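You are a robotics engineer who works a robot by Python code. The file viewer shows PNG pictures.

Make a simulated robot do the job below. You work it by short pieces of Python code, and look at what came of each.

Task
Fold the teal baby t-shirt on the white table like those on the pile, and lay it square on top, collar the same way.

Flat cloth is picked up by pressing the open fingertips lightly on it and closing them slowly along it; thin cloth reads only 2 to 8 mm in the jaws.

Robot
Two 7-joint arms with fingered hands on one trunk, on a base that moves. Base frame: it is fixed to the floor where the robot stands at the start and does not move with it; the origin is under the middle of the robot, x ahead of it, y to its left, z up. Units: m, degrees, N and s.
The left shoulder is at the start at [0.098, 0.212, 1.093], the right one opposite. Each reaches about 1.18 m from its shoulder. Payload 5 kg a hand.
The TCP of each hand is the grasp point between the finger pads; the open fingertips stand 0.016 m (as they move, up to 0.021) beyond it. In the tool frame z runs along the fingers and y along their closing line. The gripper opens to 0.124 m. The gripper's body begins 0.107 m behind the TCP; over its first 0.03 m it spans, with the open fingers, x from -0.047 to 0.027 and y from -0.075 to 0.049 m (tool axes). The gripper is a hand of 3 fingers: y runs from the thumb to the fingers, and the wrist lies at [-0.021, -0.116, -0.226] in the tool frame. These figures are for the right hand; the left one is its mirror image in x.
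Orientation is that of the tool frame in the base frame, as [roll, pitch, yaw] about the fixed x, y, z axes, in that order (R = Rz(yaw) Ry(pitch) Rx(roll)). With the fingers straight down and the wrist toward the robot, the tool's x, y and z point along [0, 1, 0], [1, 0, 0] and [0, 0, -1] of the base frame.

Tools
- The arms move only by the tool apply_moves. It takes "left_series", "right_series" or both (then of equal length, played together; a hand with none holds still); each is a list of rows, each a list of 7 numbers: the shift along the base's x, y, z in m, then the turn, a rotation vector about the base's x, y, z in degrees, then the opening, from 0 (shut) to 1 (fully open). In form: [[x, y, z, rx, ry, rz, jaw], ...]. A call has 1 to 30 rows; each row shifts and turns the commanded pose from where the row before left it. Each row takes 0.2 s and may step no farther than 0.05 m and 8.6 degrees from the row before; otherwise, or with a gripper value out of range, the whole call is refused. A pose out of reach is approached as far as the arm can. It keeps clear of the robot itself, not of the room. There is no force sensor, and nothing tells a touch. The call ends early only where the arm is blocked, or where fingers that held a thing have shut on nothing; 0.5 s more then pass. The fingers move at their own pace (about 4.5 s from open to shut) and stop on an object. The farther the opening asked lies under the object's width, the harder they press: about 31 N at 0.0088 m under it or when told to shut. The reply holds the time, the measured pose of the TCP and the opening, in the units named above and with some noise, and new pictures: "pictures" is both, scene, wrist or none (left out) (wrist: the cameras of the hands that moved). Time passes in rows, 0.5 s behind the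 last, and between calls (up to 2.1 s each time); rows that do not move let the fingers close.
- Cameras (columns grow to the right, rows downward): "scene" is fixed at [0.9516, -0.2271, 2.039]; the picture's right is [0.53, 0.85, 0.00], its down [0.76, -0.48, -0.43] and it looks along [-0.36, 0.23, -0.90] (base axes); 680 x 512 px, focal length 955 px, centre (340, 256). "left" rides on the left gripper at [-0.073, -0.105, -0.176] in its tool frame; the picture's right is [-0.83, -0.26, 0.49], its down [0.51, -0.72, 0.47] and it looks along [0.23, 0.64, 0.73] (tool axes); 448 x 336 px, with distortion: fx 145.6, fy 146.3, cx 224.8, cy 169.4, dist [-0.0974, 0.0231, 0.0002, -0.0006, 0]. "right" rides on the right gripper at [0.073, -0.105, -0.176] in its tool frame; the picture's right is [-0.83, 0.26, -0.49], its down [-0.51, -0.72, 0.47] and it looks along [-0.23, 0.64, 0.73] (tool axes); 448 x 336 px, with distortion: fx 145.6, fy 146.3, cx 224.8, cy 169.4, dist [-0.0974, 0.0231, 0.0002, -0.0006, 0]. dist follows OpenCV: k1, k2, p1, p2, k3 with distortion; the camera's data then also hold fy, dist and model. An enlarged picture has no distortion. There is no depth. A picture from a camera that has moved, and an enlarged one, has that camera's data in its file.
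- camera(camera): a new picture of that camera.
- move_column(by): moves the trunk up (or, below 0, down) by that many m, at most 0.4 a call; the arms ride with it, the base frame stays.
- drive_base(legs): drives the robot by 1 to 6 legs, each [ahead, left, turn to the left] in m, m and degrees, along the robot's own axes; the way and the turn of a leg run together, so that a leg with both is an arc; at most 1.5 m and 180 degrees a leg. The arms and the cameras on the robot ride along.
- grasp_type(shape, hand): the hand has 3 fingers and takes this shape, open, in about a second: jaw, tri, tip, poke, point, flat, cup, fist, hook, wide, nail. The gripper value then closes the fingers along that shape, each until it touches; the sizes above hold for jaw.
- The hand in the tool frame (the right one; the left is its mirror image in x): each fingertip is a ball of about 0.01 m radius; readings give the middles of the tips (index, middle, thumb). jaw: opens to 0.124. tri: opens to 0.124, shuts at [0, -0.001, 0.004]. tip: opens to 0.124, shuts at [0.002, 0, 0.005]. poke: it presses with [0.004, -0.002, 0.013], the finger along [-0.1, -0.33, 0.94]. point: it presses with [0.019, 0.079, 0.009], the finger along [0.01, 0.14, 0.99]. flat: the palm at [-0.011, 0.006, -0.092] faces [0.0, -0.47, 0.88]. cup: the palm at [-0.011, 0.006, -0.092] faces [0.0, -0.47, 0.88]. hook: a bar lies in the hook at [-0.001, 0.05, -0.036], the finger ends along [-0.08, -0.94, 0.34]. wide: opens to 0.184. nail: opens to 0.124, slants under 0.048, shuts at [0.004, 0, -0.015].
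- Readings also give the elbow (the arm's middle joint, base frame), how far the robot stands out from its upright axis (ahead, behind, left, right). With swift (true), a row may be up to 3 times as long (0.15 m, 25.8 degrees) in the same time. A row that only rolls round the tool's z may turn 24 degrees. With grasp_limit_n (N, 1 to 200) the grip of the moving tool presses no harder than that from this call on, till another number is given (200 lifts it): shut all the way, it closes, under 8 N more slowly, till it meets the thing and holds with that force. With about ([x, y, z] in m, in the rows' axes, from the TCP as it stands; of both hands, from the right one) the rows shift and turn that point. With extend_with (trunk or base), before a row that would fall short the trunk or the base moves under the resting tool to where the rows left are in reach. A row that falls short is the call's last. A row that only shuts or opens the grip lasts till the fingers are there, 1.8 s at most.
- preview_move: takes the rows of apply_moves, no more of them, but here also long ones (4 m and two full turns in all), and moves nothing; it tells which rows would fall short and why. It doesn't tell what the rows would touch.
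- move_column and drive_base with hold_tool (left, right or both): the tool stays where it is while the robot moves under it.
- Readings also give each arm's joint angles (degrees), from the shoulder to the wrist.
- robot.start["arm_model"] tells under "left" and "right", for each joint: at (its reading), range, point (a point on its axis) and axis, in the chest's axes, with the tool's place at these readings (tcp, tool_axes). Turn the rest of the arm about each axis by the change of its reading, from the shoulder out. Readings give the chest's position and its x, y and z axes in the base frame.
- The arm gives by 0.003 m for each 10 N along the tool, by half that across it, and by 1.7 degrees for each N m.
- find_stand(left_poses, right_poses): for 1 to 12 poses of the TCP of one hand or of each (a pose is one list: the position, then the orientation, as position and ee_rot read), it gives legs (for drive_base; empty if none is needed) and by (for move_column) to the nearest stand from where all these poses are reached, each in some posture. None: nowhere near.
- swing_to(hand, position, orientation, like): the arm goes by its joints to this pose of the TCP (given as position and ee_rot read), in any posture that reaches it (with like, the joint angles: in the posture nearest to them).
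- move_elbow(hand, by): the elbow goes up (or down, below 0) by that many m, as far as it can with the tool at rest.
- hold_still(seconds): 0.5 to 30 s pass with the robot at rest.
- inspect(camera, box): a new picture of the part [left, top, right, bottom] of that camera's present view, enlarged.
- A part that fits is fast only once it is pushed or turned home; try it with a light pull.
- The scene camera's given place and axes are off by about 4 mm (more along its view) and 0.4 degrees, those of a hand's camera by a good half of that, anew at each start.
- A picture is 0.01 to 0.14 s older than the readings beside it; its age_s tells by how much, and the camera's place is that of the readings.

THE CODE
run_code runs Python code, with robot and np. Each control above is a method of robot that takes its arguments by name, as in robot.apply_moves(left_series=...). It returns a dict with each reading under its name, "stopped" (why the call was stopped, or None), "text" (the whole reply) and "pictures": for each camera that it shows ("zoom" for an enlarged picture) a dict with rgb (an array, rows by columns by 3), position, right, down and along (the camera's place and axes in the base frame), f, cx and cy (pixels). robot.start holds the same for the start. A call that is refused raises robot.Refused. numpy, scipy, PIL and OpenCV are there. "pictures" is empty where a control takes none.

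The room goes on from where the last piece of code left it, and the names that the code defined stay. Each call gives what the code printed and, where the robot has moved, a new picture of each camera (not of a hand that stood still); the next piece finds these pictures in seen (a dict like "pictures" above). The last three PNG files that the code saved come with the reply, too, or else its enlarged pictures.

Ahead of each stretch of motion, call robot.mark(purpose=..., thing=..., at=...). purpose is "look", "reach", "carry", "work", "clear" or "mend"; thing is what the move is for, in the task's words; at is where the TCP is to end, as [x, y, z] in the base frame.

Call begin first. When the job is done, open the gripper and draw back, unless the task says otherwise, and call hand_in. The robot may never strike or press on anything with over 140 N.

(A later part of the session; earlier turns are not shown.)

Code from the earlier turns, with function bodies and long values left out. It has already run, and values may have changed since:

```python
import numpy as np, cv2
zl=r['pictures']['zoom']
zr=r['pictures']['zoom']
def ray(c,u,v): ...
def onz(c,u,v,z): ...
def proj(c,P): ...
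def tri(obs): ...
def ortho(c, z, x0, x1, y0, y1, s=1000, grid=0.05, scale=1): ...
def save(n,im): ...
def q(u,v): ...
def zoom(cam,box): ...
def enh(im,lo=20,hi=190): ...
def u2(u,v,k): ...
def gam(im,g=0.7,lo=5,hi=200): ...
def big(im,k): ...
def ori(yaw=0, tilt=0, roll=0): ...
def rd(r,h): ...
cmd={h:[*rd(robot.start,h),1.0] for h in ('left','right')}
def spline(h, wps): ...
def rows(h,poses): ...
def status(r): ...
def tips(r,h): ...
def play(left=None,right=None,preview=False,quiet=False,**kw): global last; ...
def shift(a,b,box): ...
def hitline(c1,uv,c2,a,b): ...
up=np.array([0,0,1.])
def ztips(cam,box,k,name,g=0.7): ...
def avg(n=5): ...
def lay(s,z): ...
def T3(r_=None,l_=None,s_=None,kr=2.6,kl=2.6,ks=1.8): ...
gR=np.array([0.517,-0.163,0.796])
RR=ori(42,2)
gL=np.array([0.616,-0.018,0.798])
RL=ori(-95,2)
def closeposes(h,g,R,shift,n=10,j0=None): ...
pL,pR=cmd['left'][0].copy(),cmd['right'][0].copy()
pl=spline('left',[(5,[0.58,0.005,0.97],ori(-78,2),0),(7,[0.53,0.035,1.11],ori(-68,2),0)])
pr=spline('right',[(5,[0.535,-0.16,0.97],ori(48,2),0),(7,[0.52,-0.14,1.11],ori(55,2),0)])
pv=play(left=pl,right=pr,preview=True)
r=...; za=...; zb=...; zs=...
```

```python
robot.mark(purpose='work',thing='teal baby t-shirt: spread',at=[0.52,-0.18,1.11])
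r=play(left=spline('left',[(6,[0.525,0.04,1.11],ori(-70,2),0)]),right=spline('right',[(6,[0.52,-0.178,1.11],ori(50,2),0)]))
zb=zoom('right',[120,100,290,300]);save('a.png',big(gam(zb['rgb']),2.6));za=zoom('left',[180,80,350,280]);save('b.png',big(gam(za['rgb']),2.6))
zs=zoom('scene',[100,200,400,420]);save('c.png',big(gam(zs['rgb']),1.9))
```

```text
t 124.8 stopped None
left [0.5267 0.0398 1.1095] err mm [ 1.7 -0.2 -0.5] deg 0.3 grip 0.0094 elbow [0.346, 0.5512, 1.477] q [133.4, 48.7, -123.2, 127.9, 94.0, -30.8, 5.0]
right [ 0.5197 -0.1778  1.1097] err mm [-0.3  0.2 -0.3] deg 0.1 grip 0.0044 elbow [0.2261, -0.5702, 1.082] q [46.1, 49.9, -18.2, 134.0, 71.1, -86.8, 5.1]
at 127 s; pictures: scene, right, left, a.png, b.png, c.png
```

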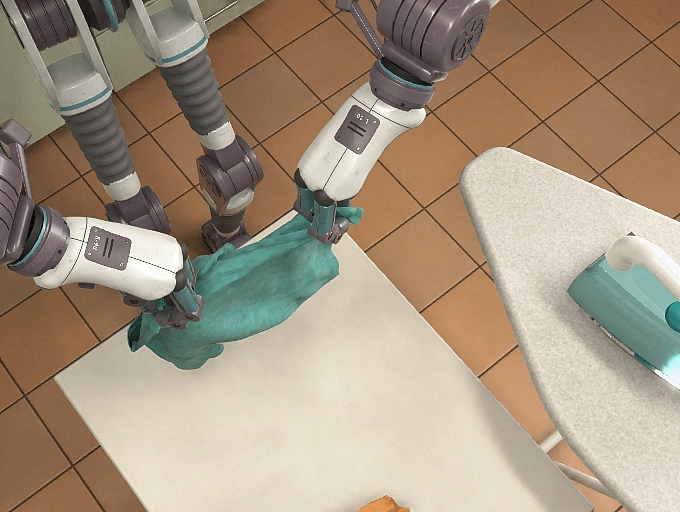

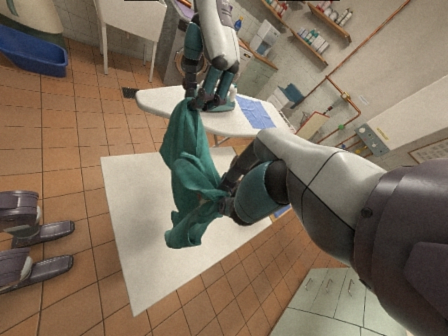

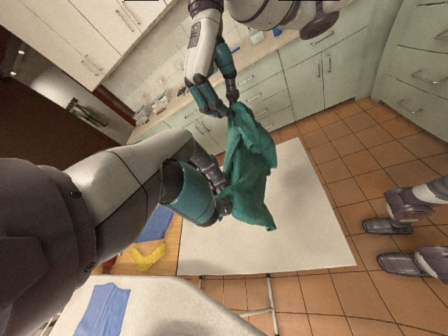

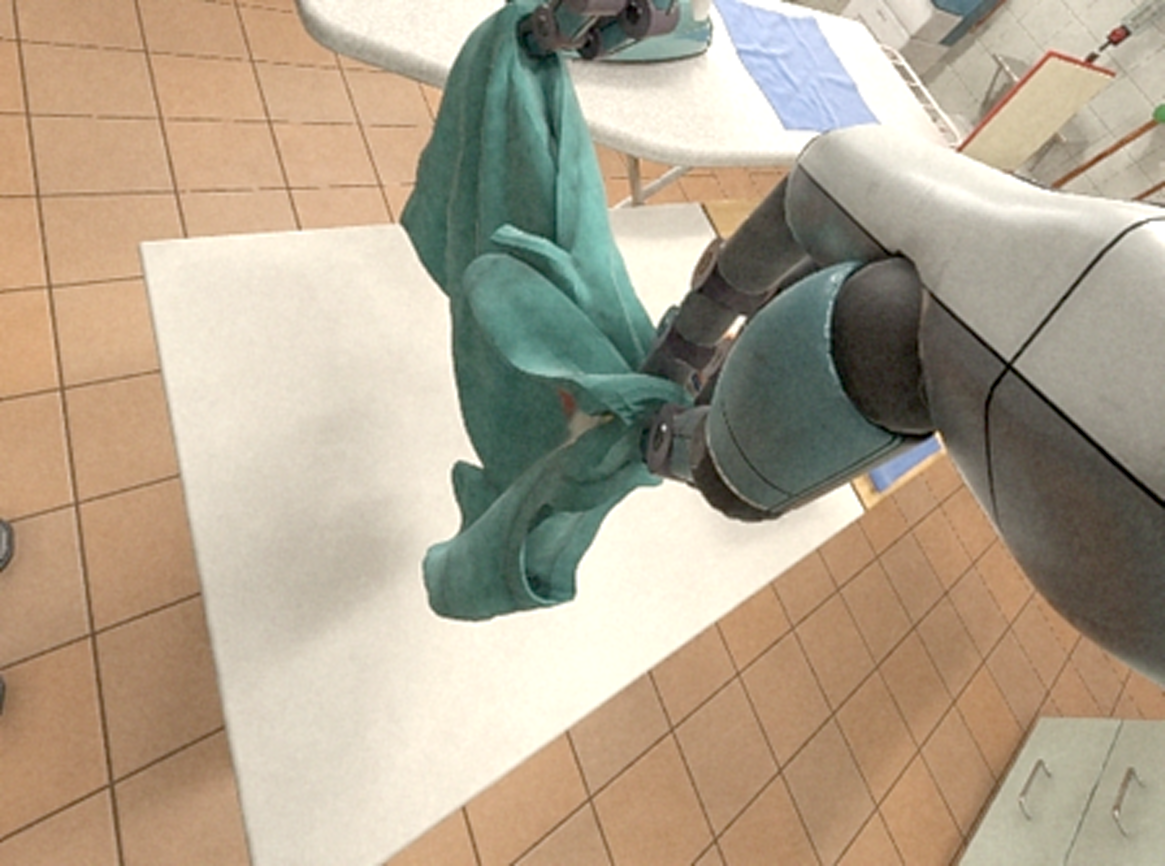

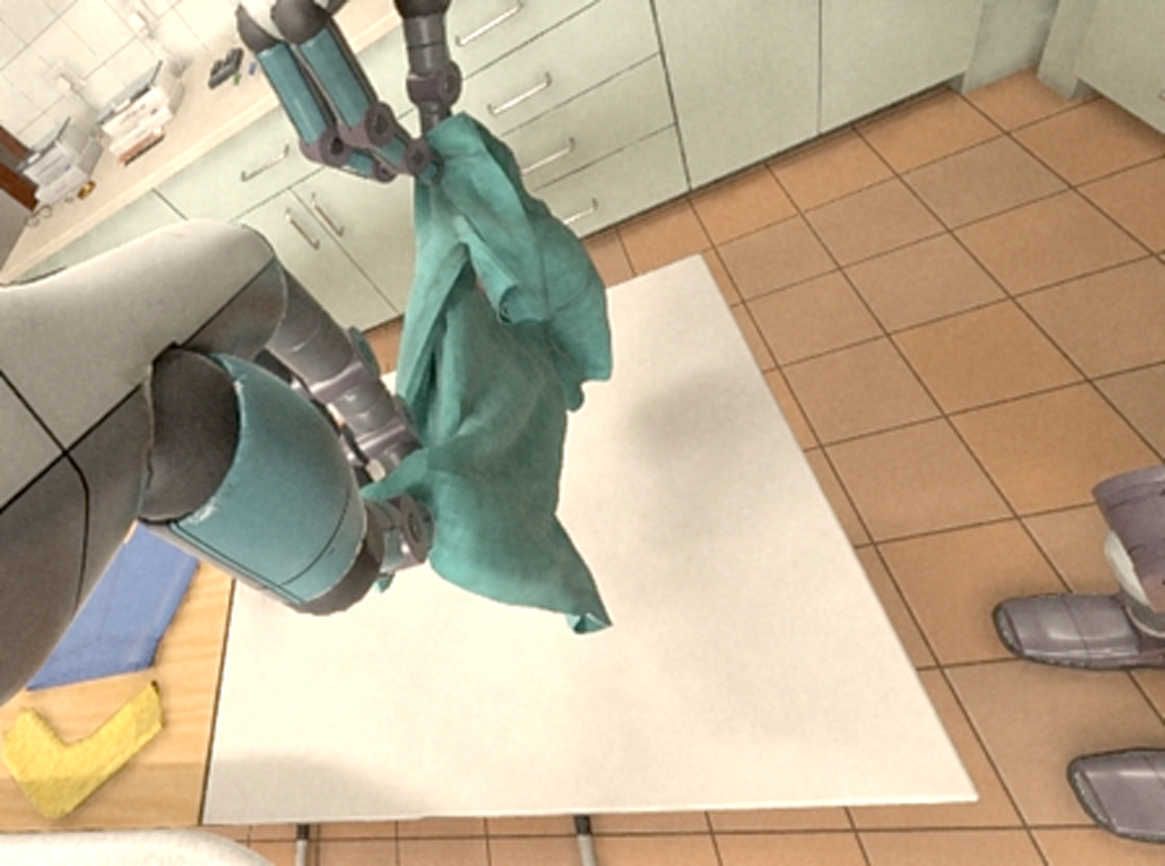

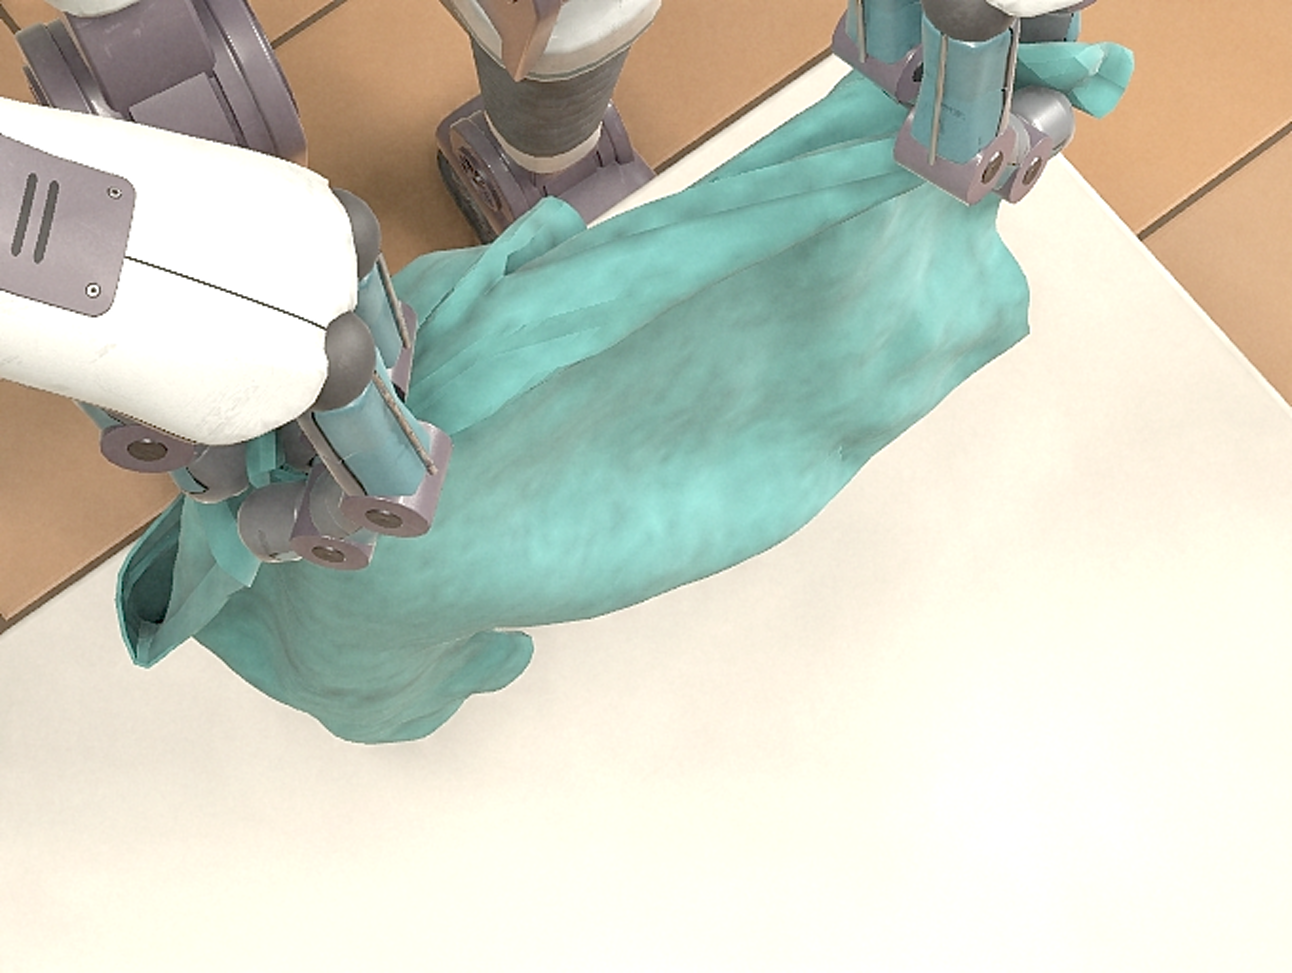

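```python
print('CL',T3((402,222),(610,628),None))
print('sleeve',T3((455,465),(575,408),None),T3((455,465),None,(532,645),ks=1.9))
print('sh',T3((428,555),(610,378),None),T3((440,612),(605,320),None))
print('neck',T3((560,603),None,(145,665),ks=1.9))
print('R cuff',T3((497,238),(505,315),(550,200),ks=1.9))
```

```text
CL (array([0.4956, 0.0468, 0.9149]), [0.0021, 0.0021])
sleeve (array([ 0.5069, -0.1253,  0.879 ]), [0.003, 0.003]) (array([ 0.5071, -0.1242,  0.8677]), [0.0014, 0.0014])
sh (array([ 0.4855, -0.1712,  0.8412]), [0.0001, 0.0001]) (array([ 0.4777, -0.2078,  0.8756]), [0.0012, 0.0012])
neck (array([ 0.5048, -0.2263,  0.994 ]), [0.0008, 0.0008])
R cuff (array([ 0.4881, -0.0747,  1.0738]), [0.0007, 0.0087, 0.0084])
at 127 s; pictures: none, as the robot has not moved
```

```python
robot.mark(purpose='work',thing='teal baby t-shirt: lay flat',at=[0.69,0.045,0.82])
XZ=[(6,0.45,1.085),(3,0.445,1.04),(5,0.52,0.955),(5,0.61,0.875),(6,0.69,0.82)]
pl=spline('left',[(n_,[x,0.045,z],ori(-62,2),0) for n_,x,z in XZ])
pr=spline('right',[(n_,[x,-0.173,z],ori(45,2),0) for n_,x,z in XZ])
pv=play(left=pl,right=pr,preview=True)
if 'every row' in pv['text']:
    r=play(left=pl,right=pr)
    zs=zoom('scene',[100,240,480,512]);save('a.png',ortho(zs,0.79,0.35,0.78,-0.33,0.16,2200,grid=0.02))
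    zb=zoom('right',[20,120,260,336]);save('b.png',big(gam(zb['rgb']),2.6));za=zoom('left',[200,60,448,280]);save('c.png',big(gam(za['rgb']),2.6))
```

```text
left rows 25 max step 0.026 1.9
right rows 25 max step 0.026 1.2
right hand would fall short: row 6 (row 6: joint 4 at its end (1 is at the shoulder); short by 0.008 m and 0.0 degrees; another posture of the arm reaches the last pose; with extend_with the robot looks for a place from which the rows are in reach)
left fingertips at the last pose, as now bent (base frame): [[0.69, 0.028, 0.816], [0.71, 0.043, 0.816], [0.686, 0.053, 0.817]]
right fingertips at the last pose, as now bent (base frame): [[0.693, -0.158, 0.815], [0.709, -0.177, 0.816], [0.685, -0.18, 0.817]]
at 127 s; pictures: scene
```

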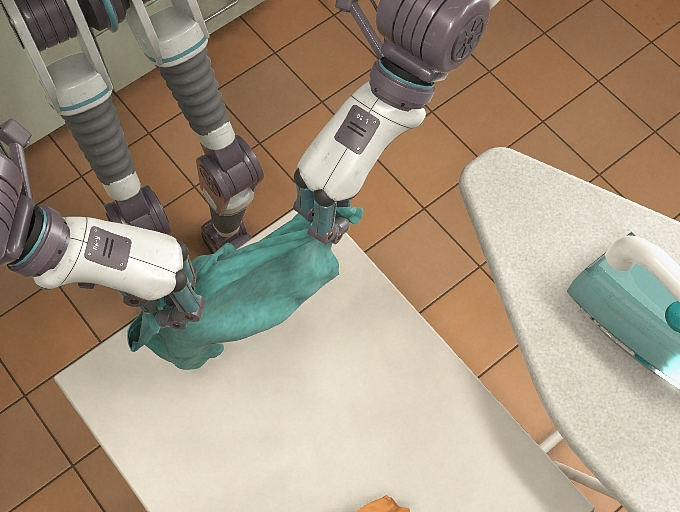

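```python
XZ=[(5,0.475,1.08),(3,0.465,1.035),(5,0.53,0.955),(5,0.615,0.875),(6,0.695,0.82)]
pl=spline('left',[(n_,[x,0.045,z],ori(-62,2),0) for n_,x,z in XZ])
pr=spline('right',[(n_,[x,-0.173,z],ori(52,2),0) for n_,x,z in XZ])
pv=play(left=pl,right=pr,preview=True)
if 'every row' in pv['text']:
    r=play(left=pl,right=pr)
    zs=zoom('scene',[100,240,480,512]);save('a.png',ortho(zs,0.79,0.35,0.78,-0.33,0.16,2200,grid=0.02))
    zb=zoom('right',[20,120,260,336]);save('b.png',big(gam(zb['rgb']),2.6));za=zoom('left',[200,60,448,280]);save('c.png',big(gam(za['rgb']),2.6))
```

```text
left rows 24 max step 0.025 2.2
right rows 24 max step 0.025 0.6
every row is in reach
left fingertips at the last pose, as now bent (base frame): [[0.695, 0.029, 0.816], [0.715, 0.043, 0.816], [0.691, 0.053, 0.817]]
right fingertips at the last pose, as now bent (base frame): [[0.696, -0.157, 0.815], [0.714, -0.175, 0.816], [0.691, -0.181, 0.817]]
t 131.8 stopped None
left [0.6962 0.0444 0.8198] err mm [ 1.2 -0.6 -0.2] deg 0.5 grip 0.0088 elbow [0.4388, 0.467, 1.2799] q [100.1, 35.9, -119.3, 92.3, 88.7, -18.5, -7.3]
right [ 0.6952 -0.1721  0.8198] err mm [ 0.2  0.9 -0.2] deg 0.4 grip 0.0044 elbow [0.2381, -0.472, 0.9889] q [41.4, 35.1, -30.6, 95.4, 59.1, -64.2, -26.1]
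at 132 s; pictures: scene, right, left, a.png, b.png, c.png
```

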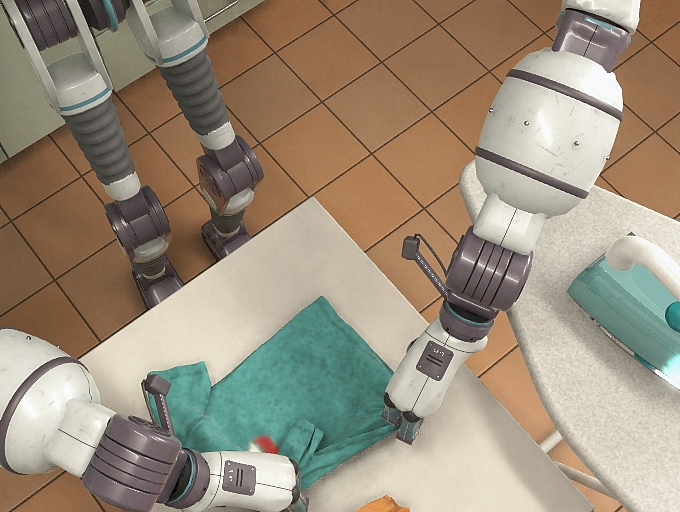

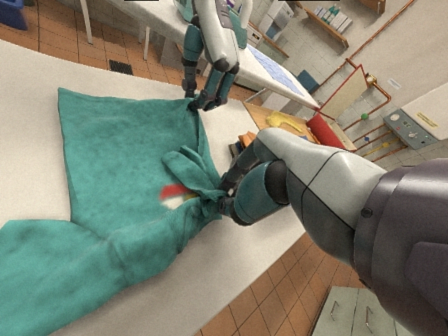

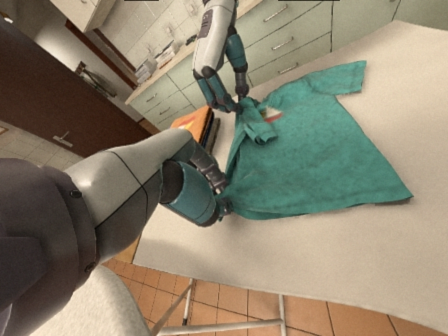

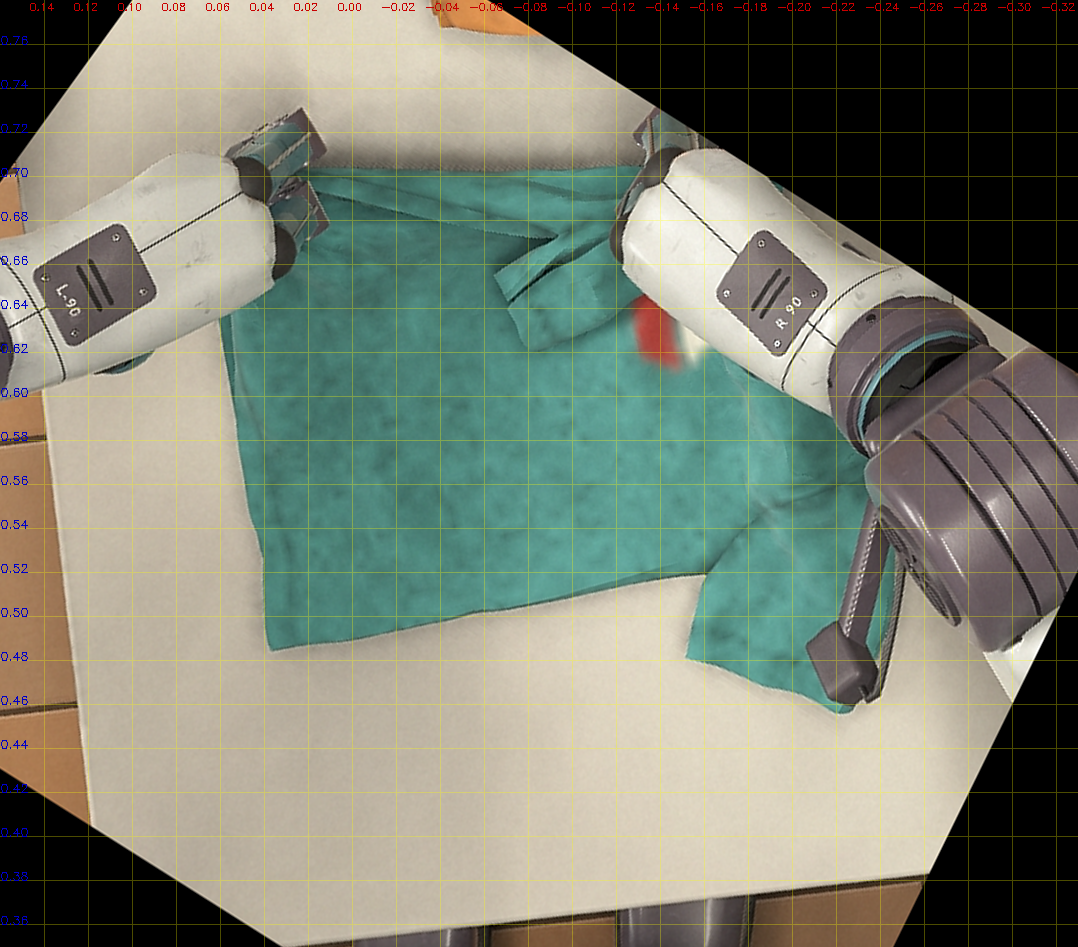

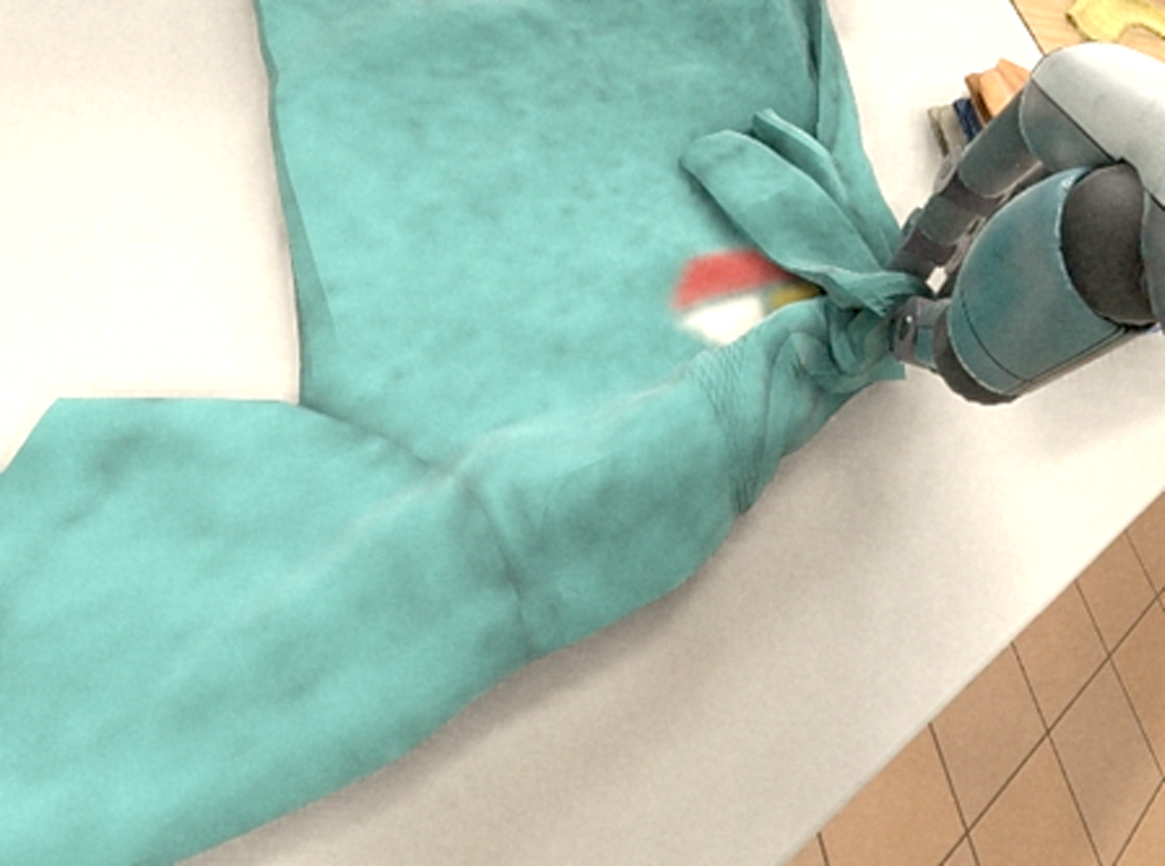

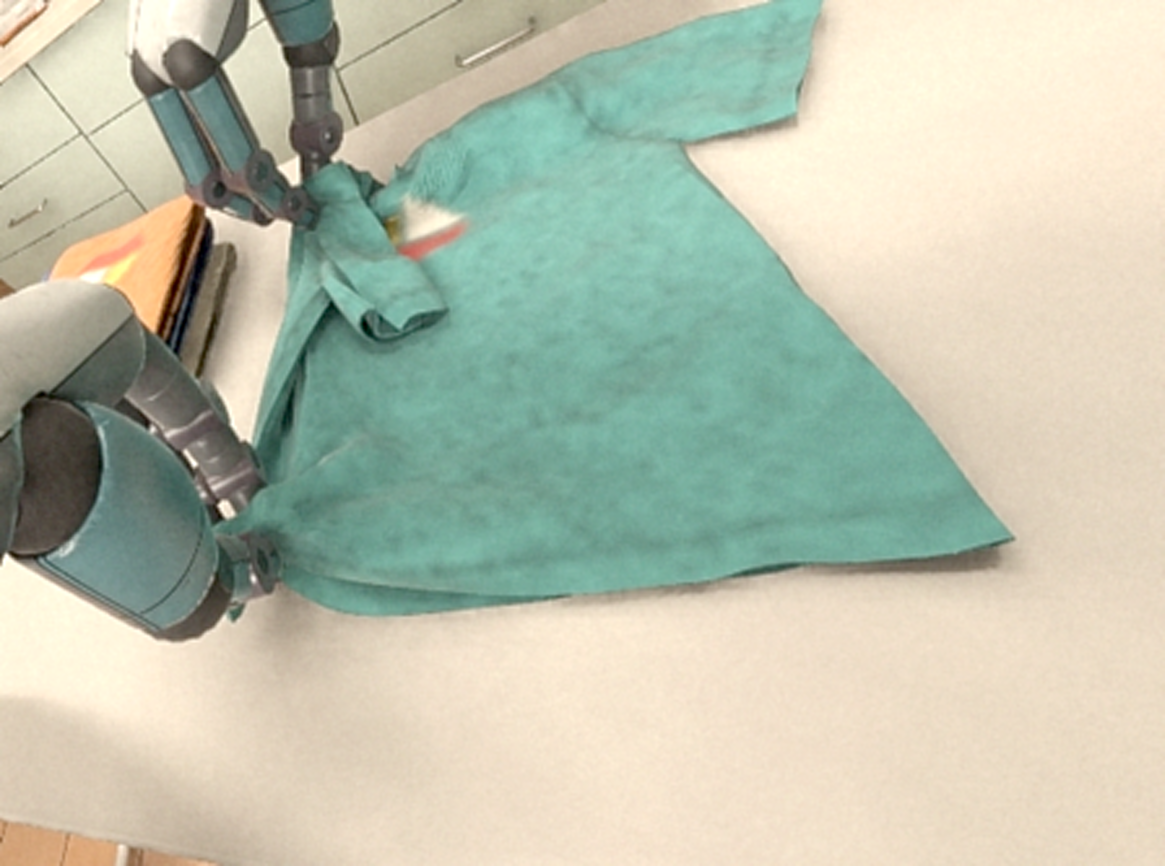

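```python
pL,pR=cmd['left'][0].copy(),cmd['right'][0].copy();RL,RR=cmd['left'][1],cmd['right'][1]
robot.mark(purpose='clear',thing='teal baby t-shirt',at=(pL+[0,0,0.06]).tolist())
r=play(left=spline('left',[(2,pL+[0.002,0.002,-0.01],RL,0),(6,pL+[0.002,0.002,-0.01],RL,0.3),(4,pL+[-0.005,0.005,0.055],RL,0.38)]),
       right=spline('right',[(2,pR+[0.002,-0.004,-0.012],RR,0),(6,pR+[0.002,-0.004,-0.012],RR,0.3),(4,pR+[-0.005,-0.008,0.055],RR,0.38)]),quiet=True)
robot.mark(purpose='reach',thing='near side of the teal baby t-shirt',at=[0.51,0.03,0.90])
r=play(left=spline('left',[(11,[0.50,0.035,0.905],ori(-12,2),0.4)]),right=spline('right',[(11,[0.52,-0.235,0.905],ori(5,2),0.32)]))
zs=zoom('scene',[100,240,480,512]);save('a.png',ortho(zs,0.787,0.40,0.78,-0.33,0.14,2400,grid=0.02))
zb=zoom('right',[40,100,290,290]);save('b.png',ortho(zb,0.787,0.40,0.78,-0.33,0.14,2400,grid=0.02));za=zoom('left',[180,100,420,290]);save('c.png',ortho(za,0.787,0.40,0.78,-0.33,0.14,2400,grid=0.02))
```

```text
t 139.1 stopped None
left [0.5012 0.0352 0.905 ] err mm [1.2 0.2 0. ] deg 0.5 grip 0.0476 elbow [0.3802, 0.5189, 1.204] q [85.6, 44.1, -102.1, 134.0, 21.4, -78.2, 88.7]
right [ 0.5206 -0.2354  0.9047] err mm [ 0.6 -0.4 -0.3] deg 0.2 grip 0.0402 elbow [0.0678, -0.517, 0.9701] q [15.4, 40.8, -14.6, 134.5, 21.6, -81.4, 32.5]
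at 139 s; pictures: scene, right, left, a.png, b.png, c.png
```

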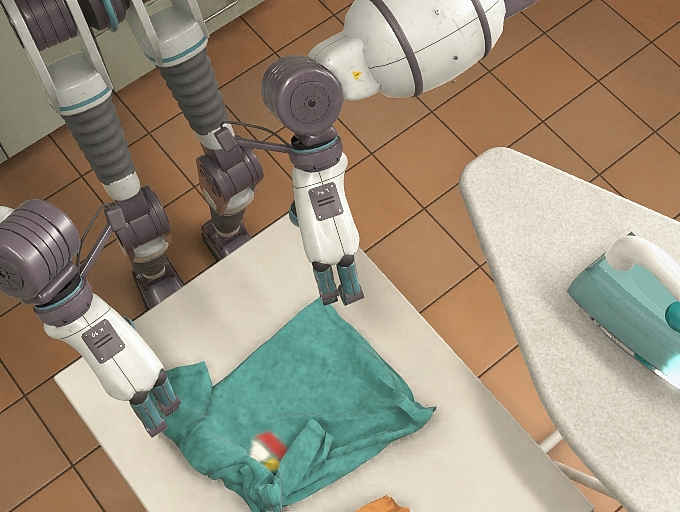

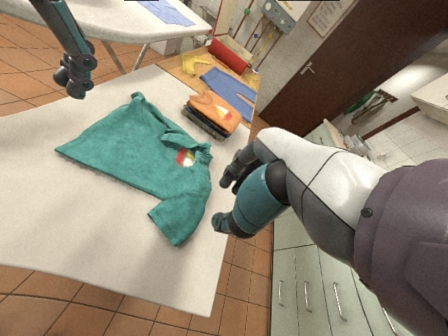

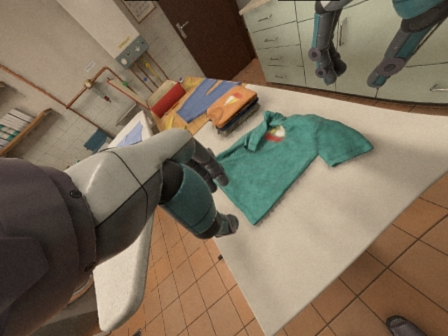

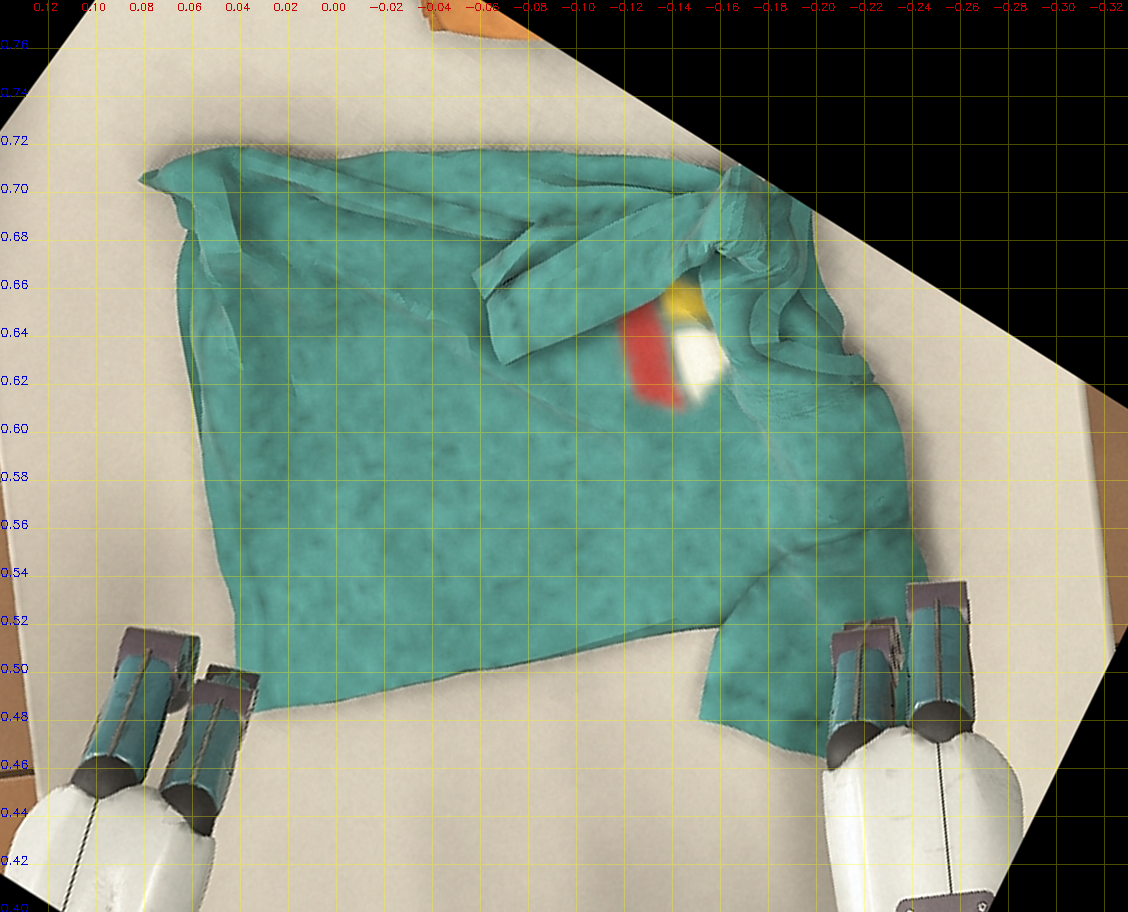

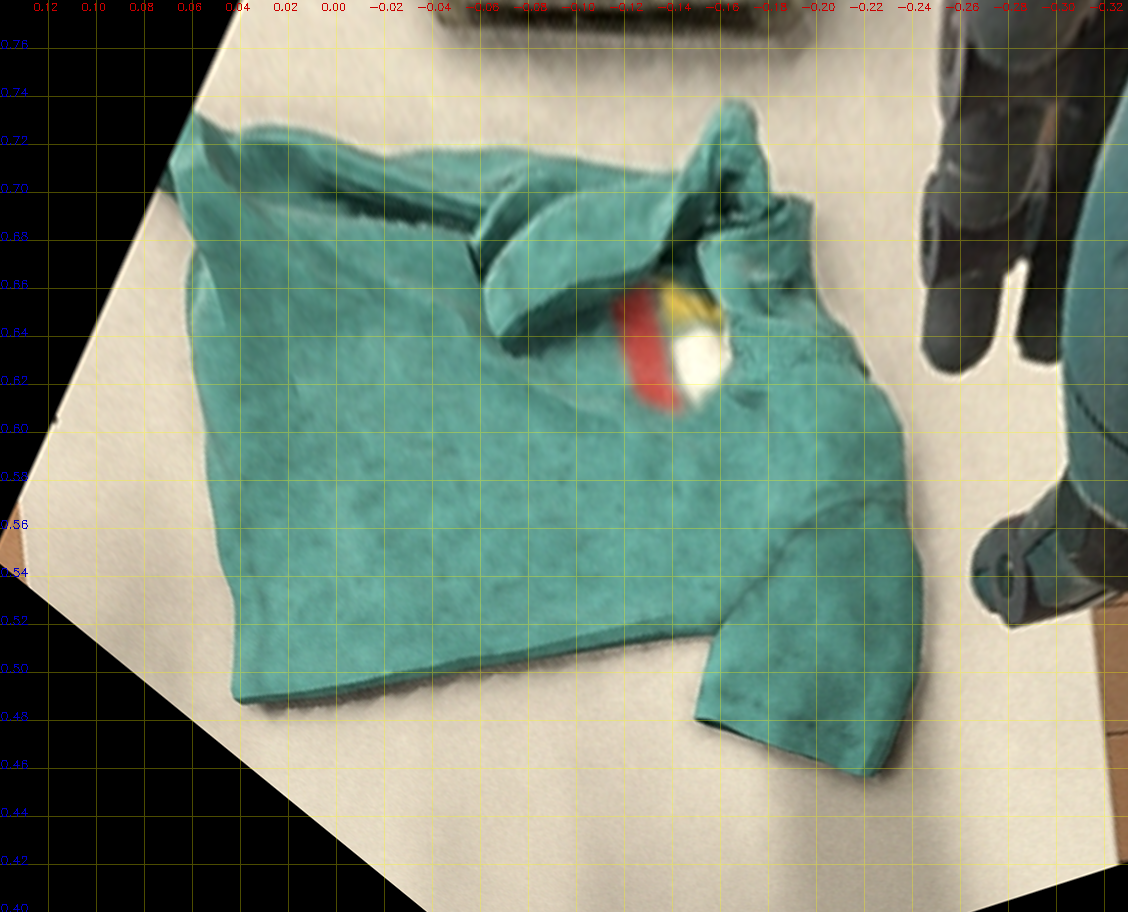

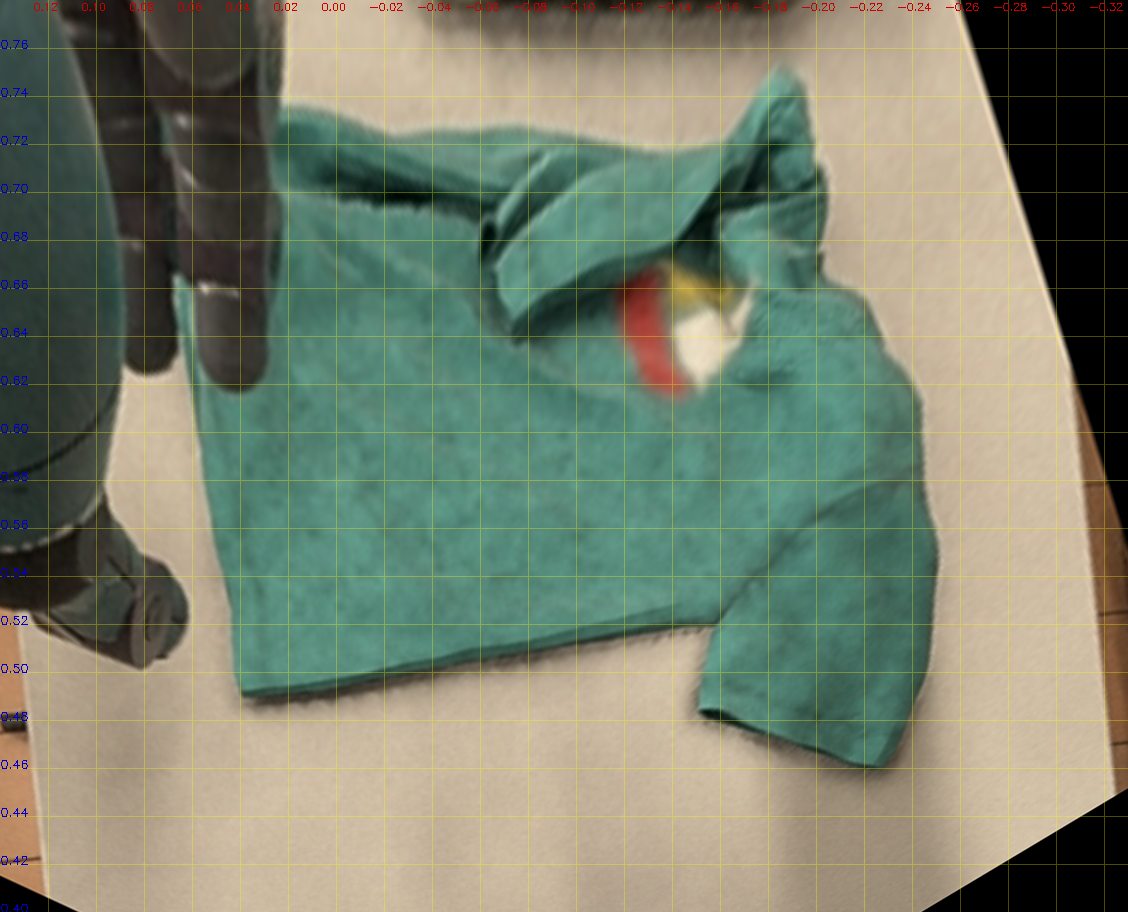

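```python
zpr=zoom('right',[178,85,245,145]);zpl=zoom('left',[200,78,268,140])
ims=[ortho(c,0.831,0.75,0.95,-0.235,-0.005,2700,grid=0.01) for c in (zl,zr,zpl,zpr)]
save('a.png',np.vstack([np.hstack(ims[:2]),np.hstack(ims[2:])]))
zs=zoom('scene',[150,400,290,512]);save('b.png',ortho(zs,0.80,0.52,0.70,-0.27,-0.10,5500,grid=0.01))
zb=zoom('right',[150,135,225,250]);save('c.png',big(gam(zb['rgb']),3))
```

```text
at 139 s; pictures: a.png, b.png, c.png
```

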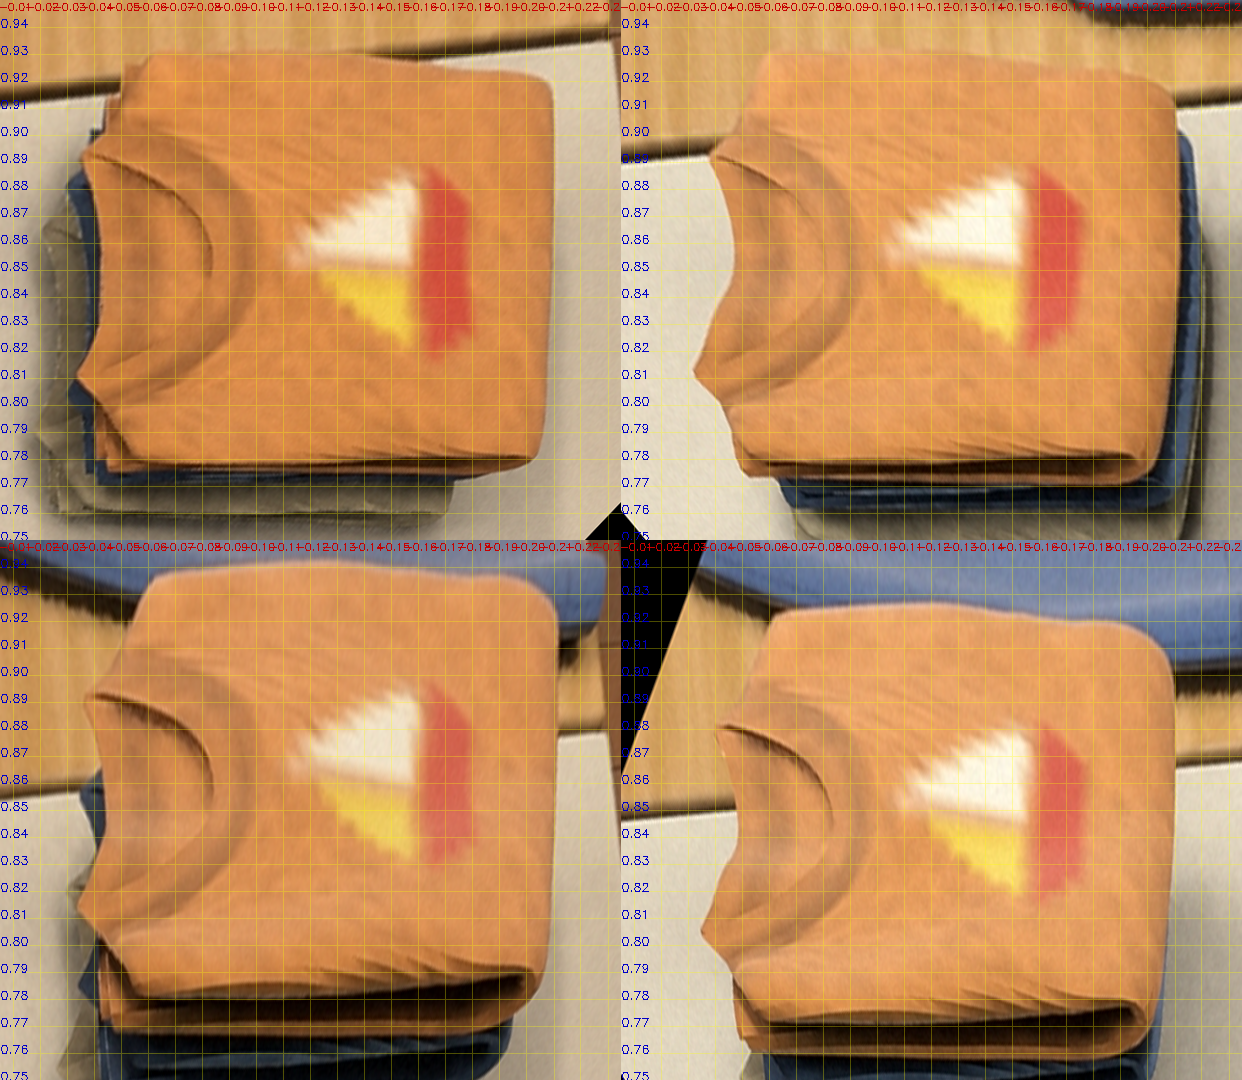

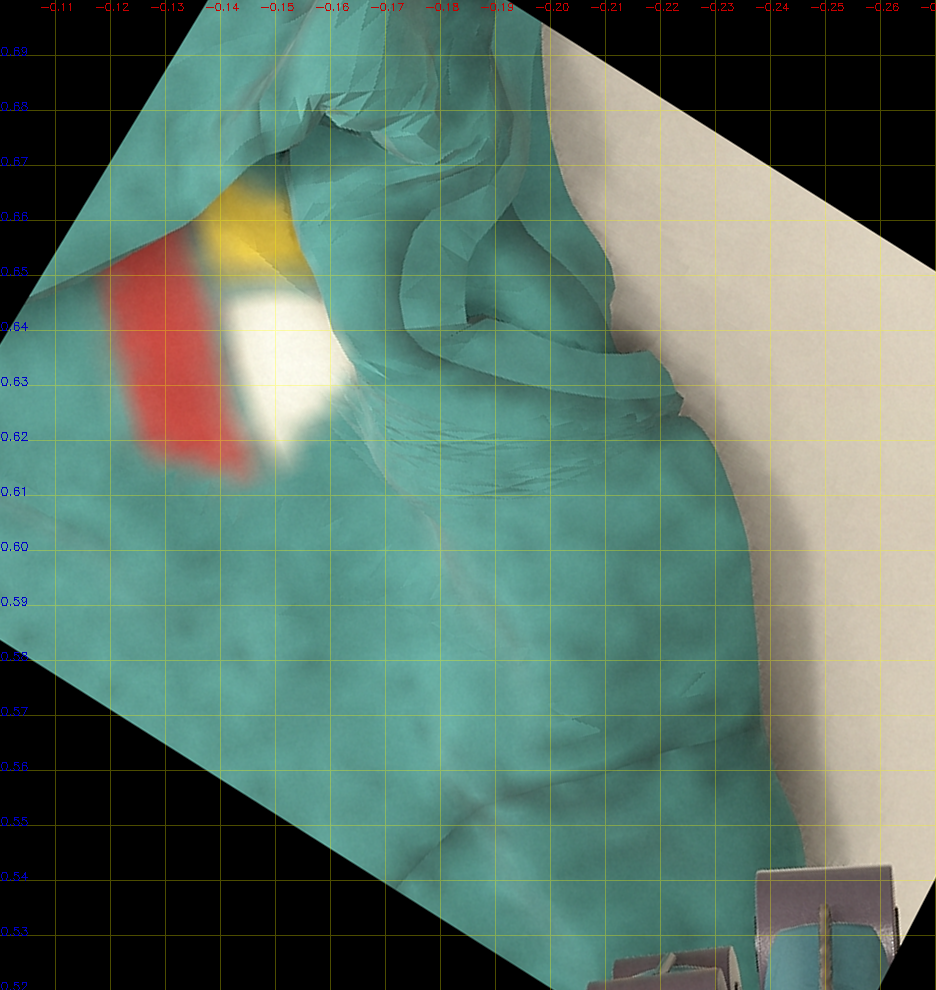

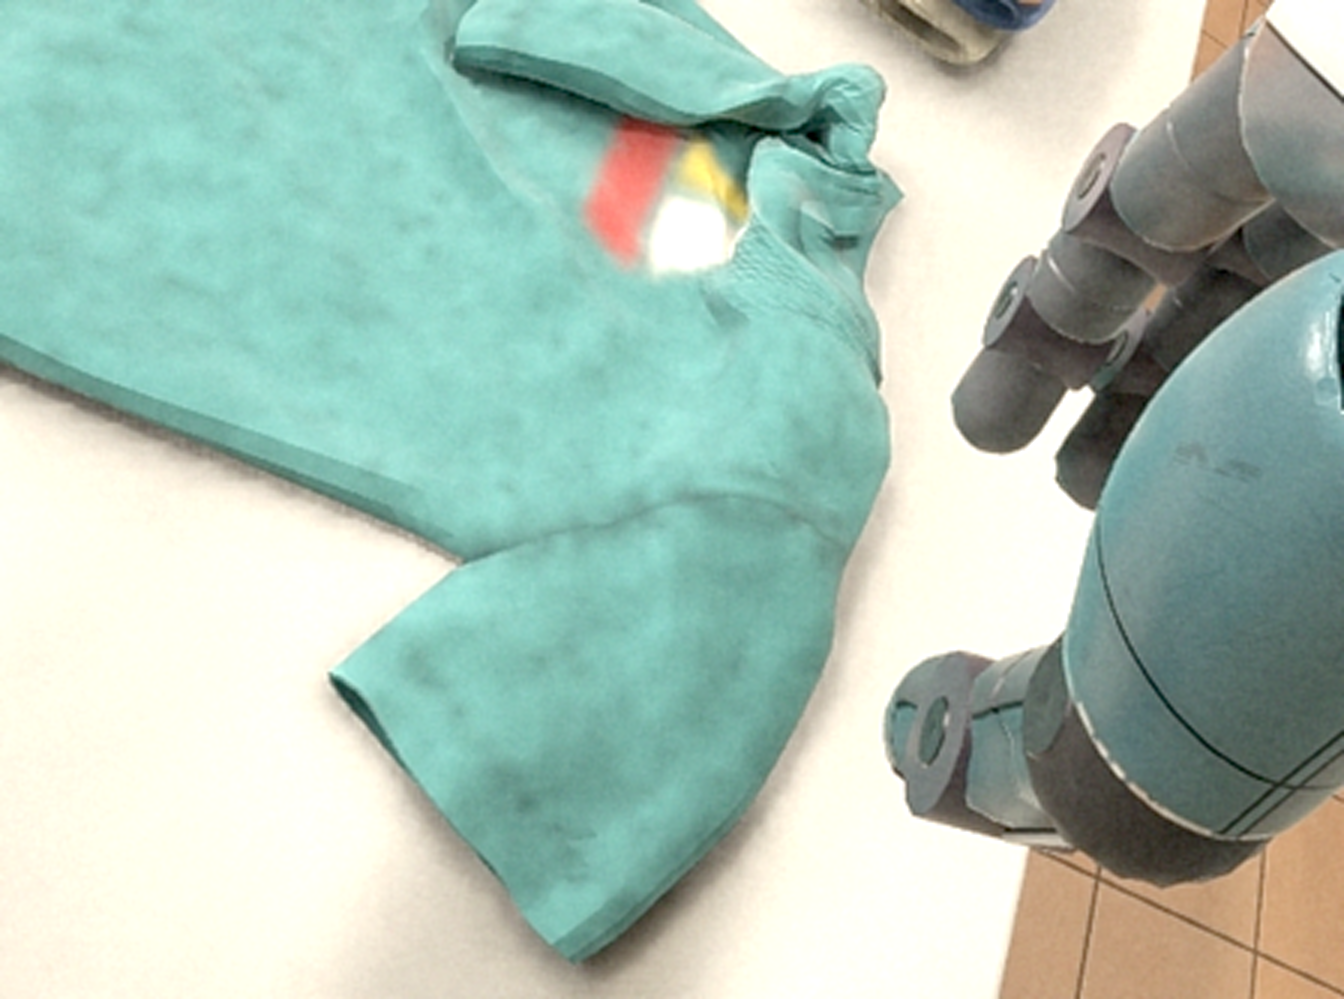

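```python
gL=np.array([0.542,0.0245,0.798]);RL=ori(9,2)
gR=np.array([0.597,-0.214,0.7945]);RR=ori(9,2)
robot.mark(purpose='reach',thing='near fold line of the teal baby t-shirt',at=gL.tolist())
pl=spline('left',[(6,gL+0.03*up,RL,.37),(5,gL,RL,.37)]);pr=spline('right',[(6,gR+0.035*up,RR,.31),(5,gR,RR,.31)])
pv=play(left=pl,right=pr,preview=True)
if 'every row' in pv['text']:
    r=play(left=pl,right=pr)
    print(tips(r,'left'),tips(r,'right'))
    zb=ztips('right',[160,150,270,260],2.6,'a.png');za=ztips('left',[190,150,300,260],2.6,'b.png');zs=ztips('scene',[160,400,290,512],1.8,'c.png')
```

```text
left rows 11 max step 0.018 4.9
right rows 11 max step 0.024 0.9
every row is in reach
left fingertips at the last pose, as now bent (base frame): [[0.578, 0.022, 0.794], [0.574, 0.046, 0.794], [0.509, 0.019, 0.792]]
right fingertips at the last pose, as now bent (base frame): [[0.625, -0.201, 0.79], [0.63, -0.225, 0.79], [0.567, -0.22, 0.79]]
t 141.8 stopped None
left [0.5431 0.0244 0.7998] err mm [ 1.1 -0.1  1.8] deg 0.3 grip 0.0466 elbow [0.392, 0.4559, 1.1272] q [76.2, 34.9, -101.3, 119.1, 15.8, -86.8, 104.3]
right [ 0.5973 -0.2137  0.7952] err mm [0.3 0.3 0.7] deg 0.4 grip 0.0394 elbow [0.1009, -0.474, 0.9412] q [20.3, 34.8, -22.0, 116.2, 18.7, -67.7, 25.4]
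[[0.5766 0.0214 0.7954]
 [0.5728 0.0448 0.796 ]
 [0.5094 0.0206 0.7942]] [[ 0.6248 -0.1998  0.7908]
 [ 0.6291 -0.2254  0.7915]
 [ 0.5681 -0.2175  0.791 ]]
at 142 s; pictures: scene, right, left, a.png, b.png, c.png
```

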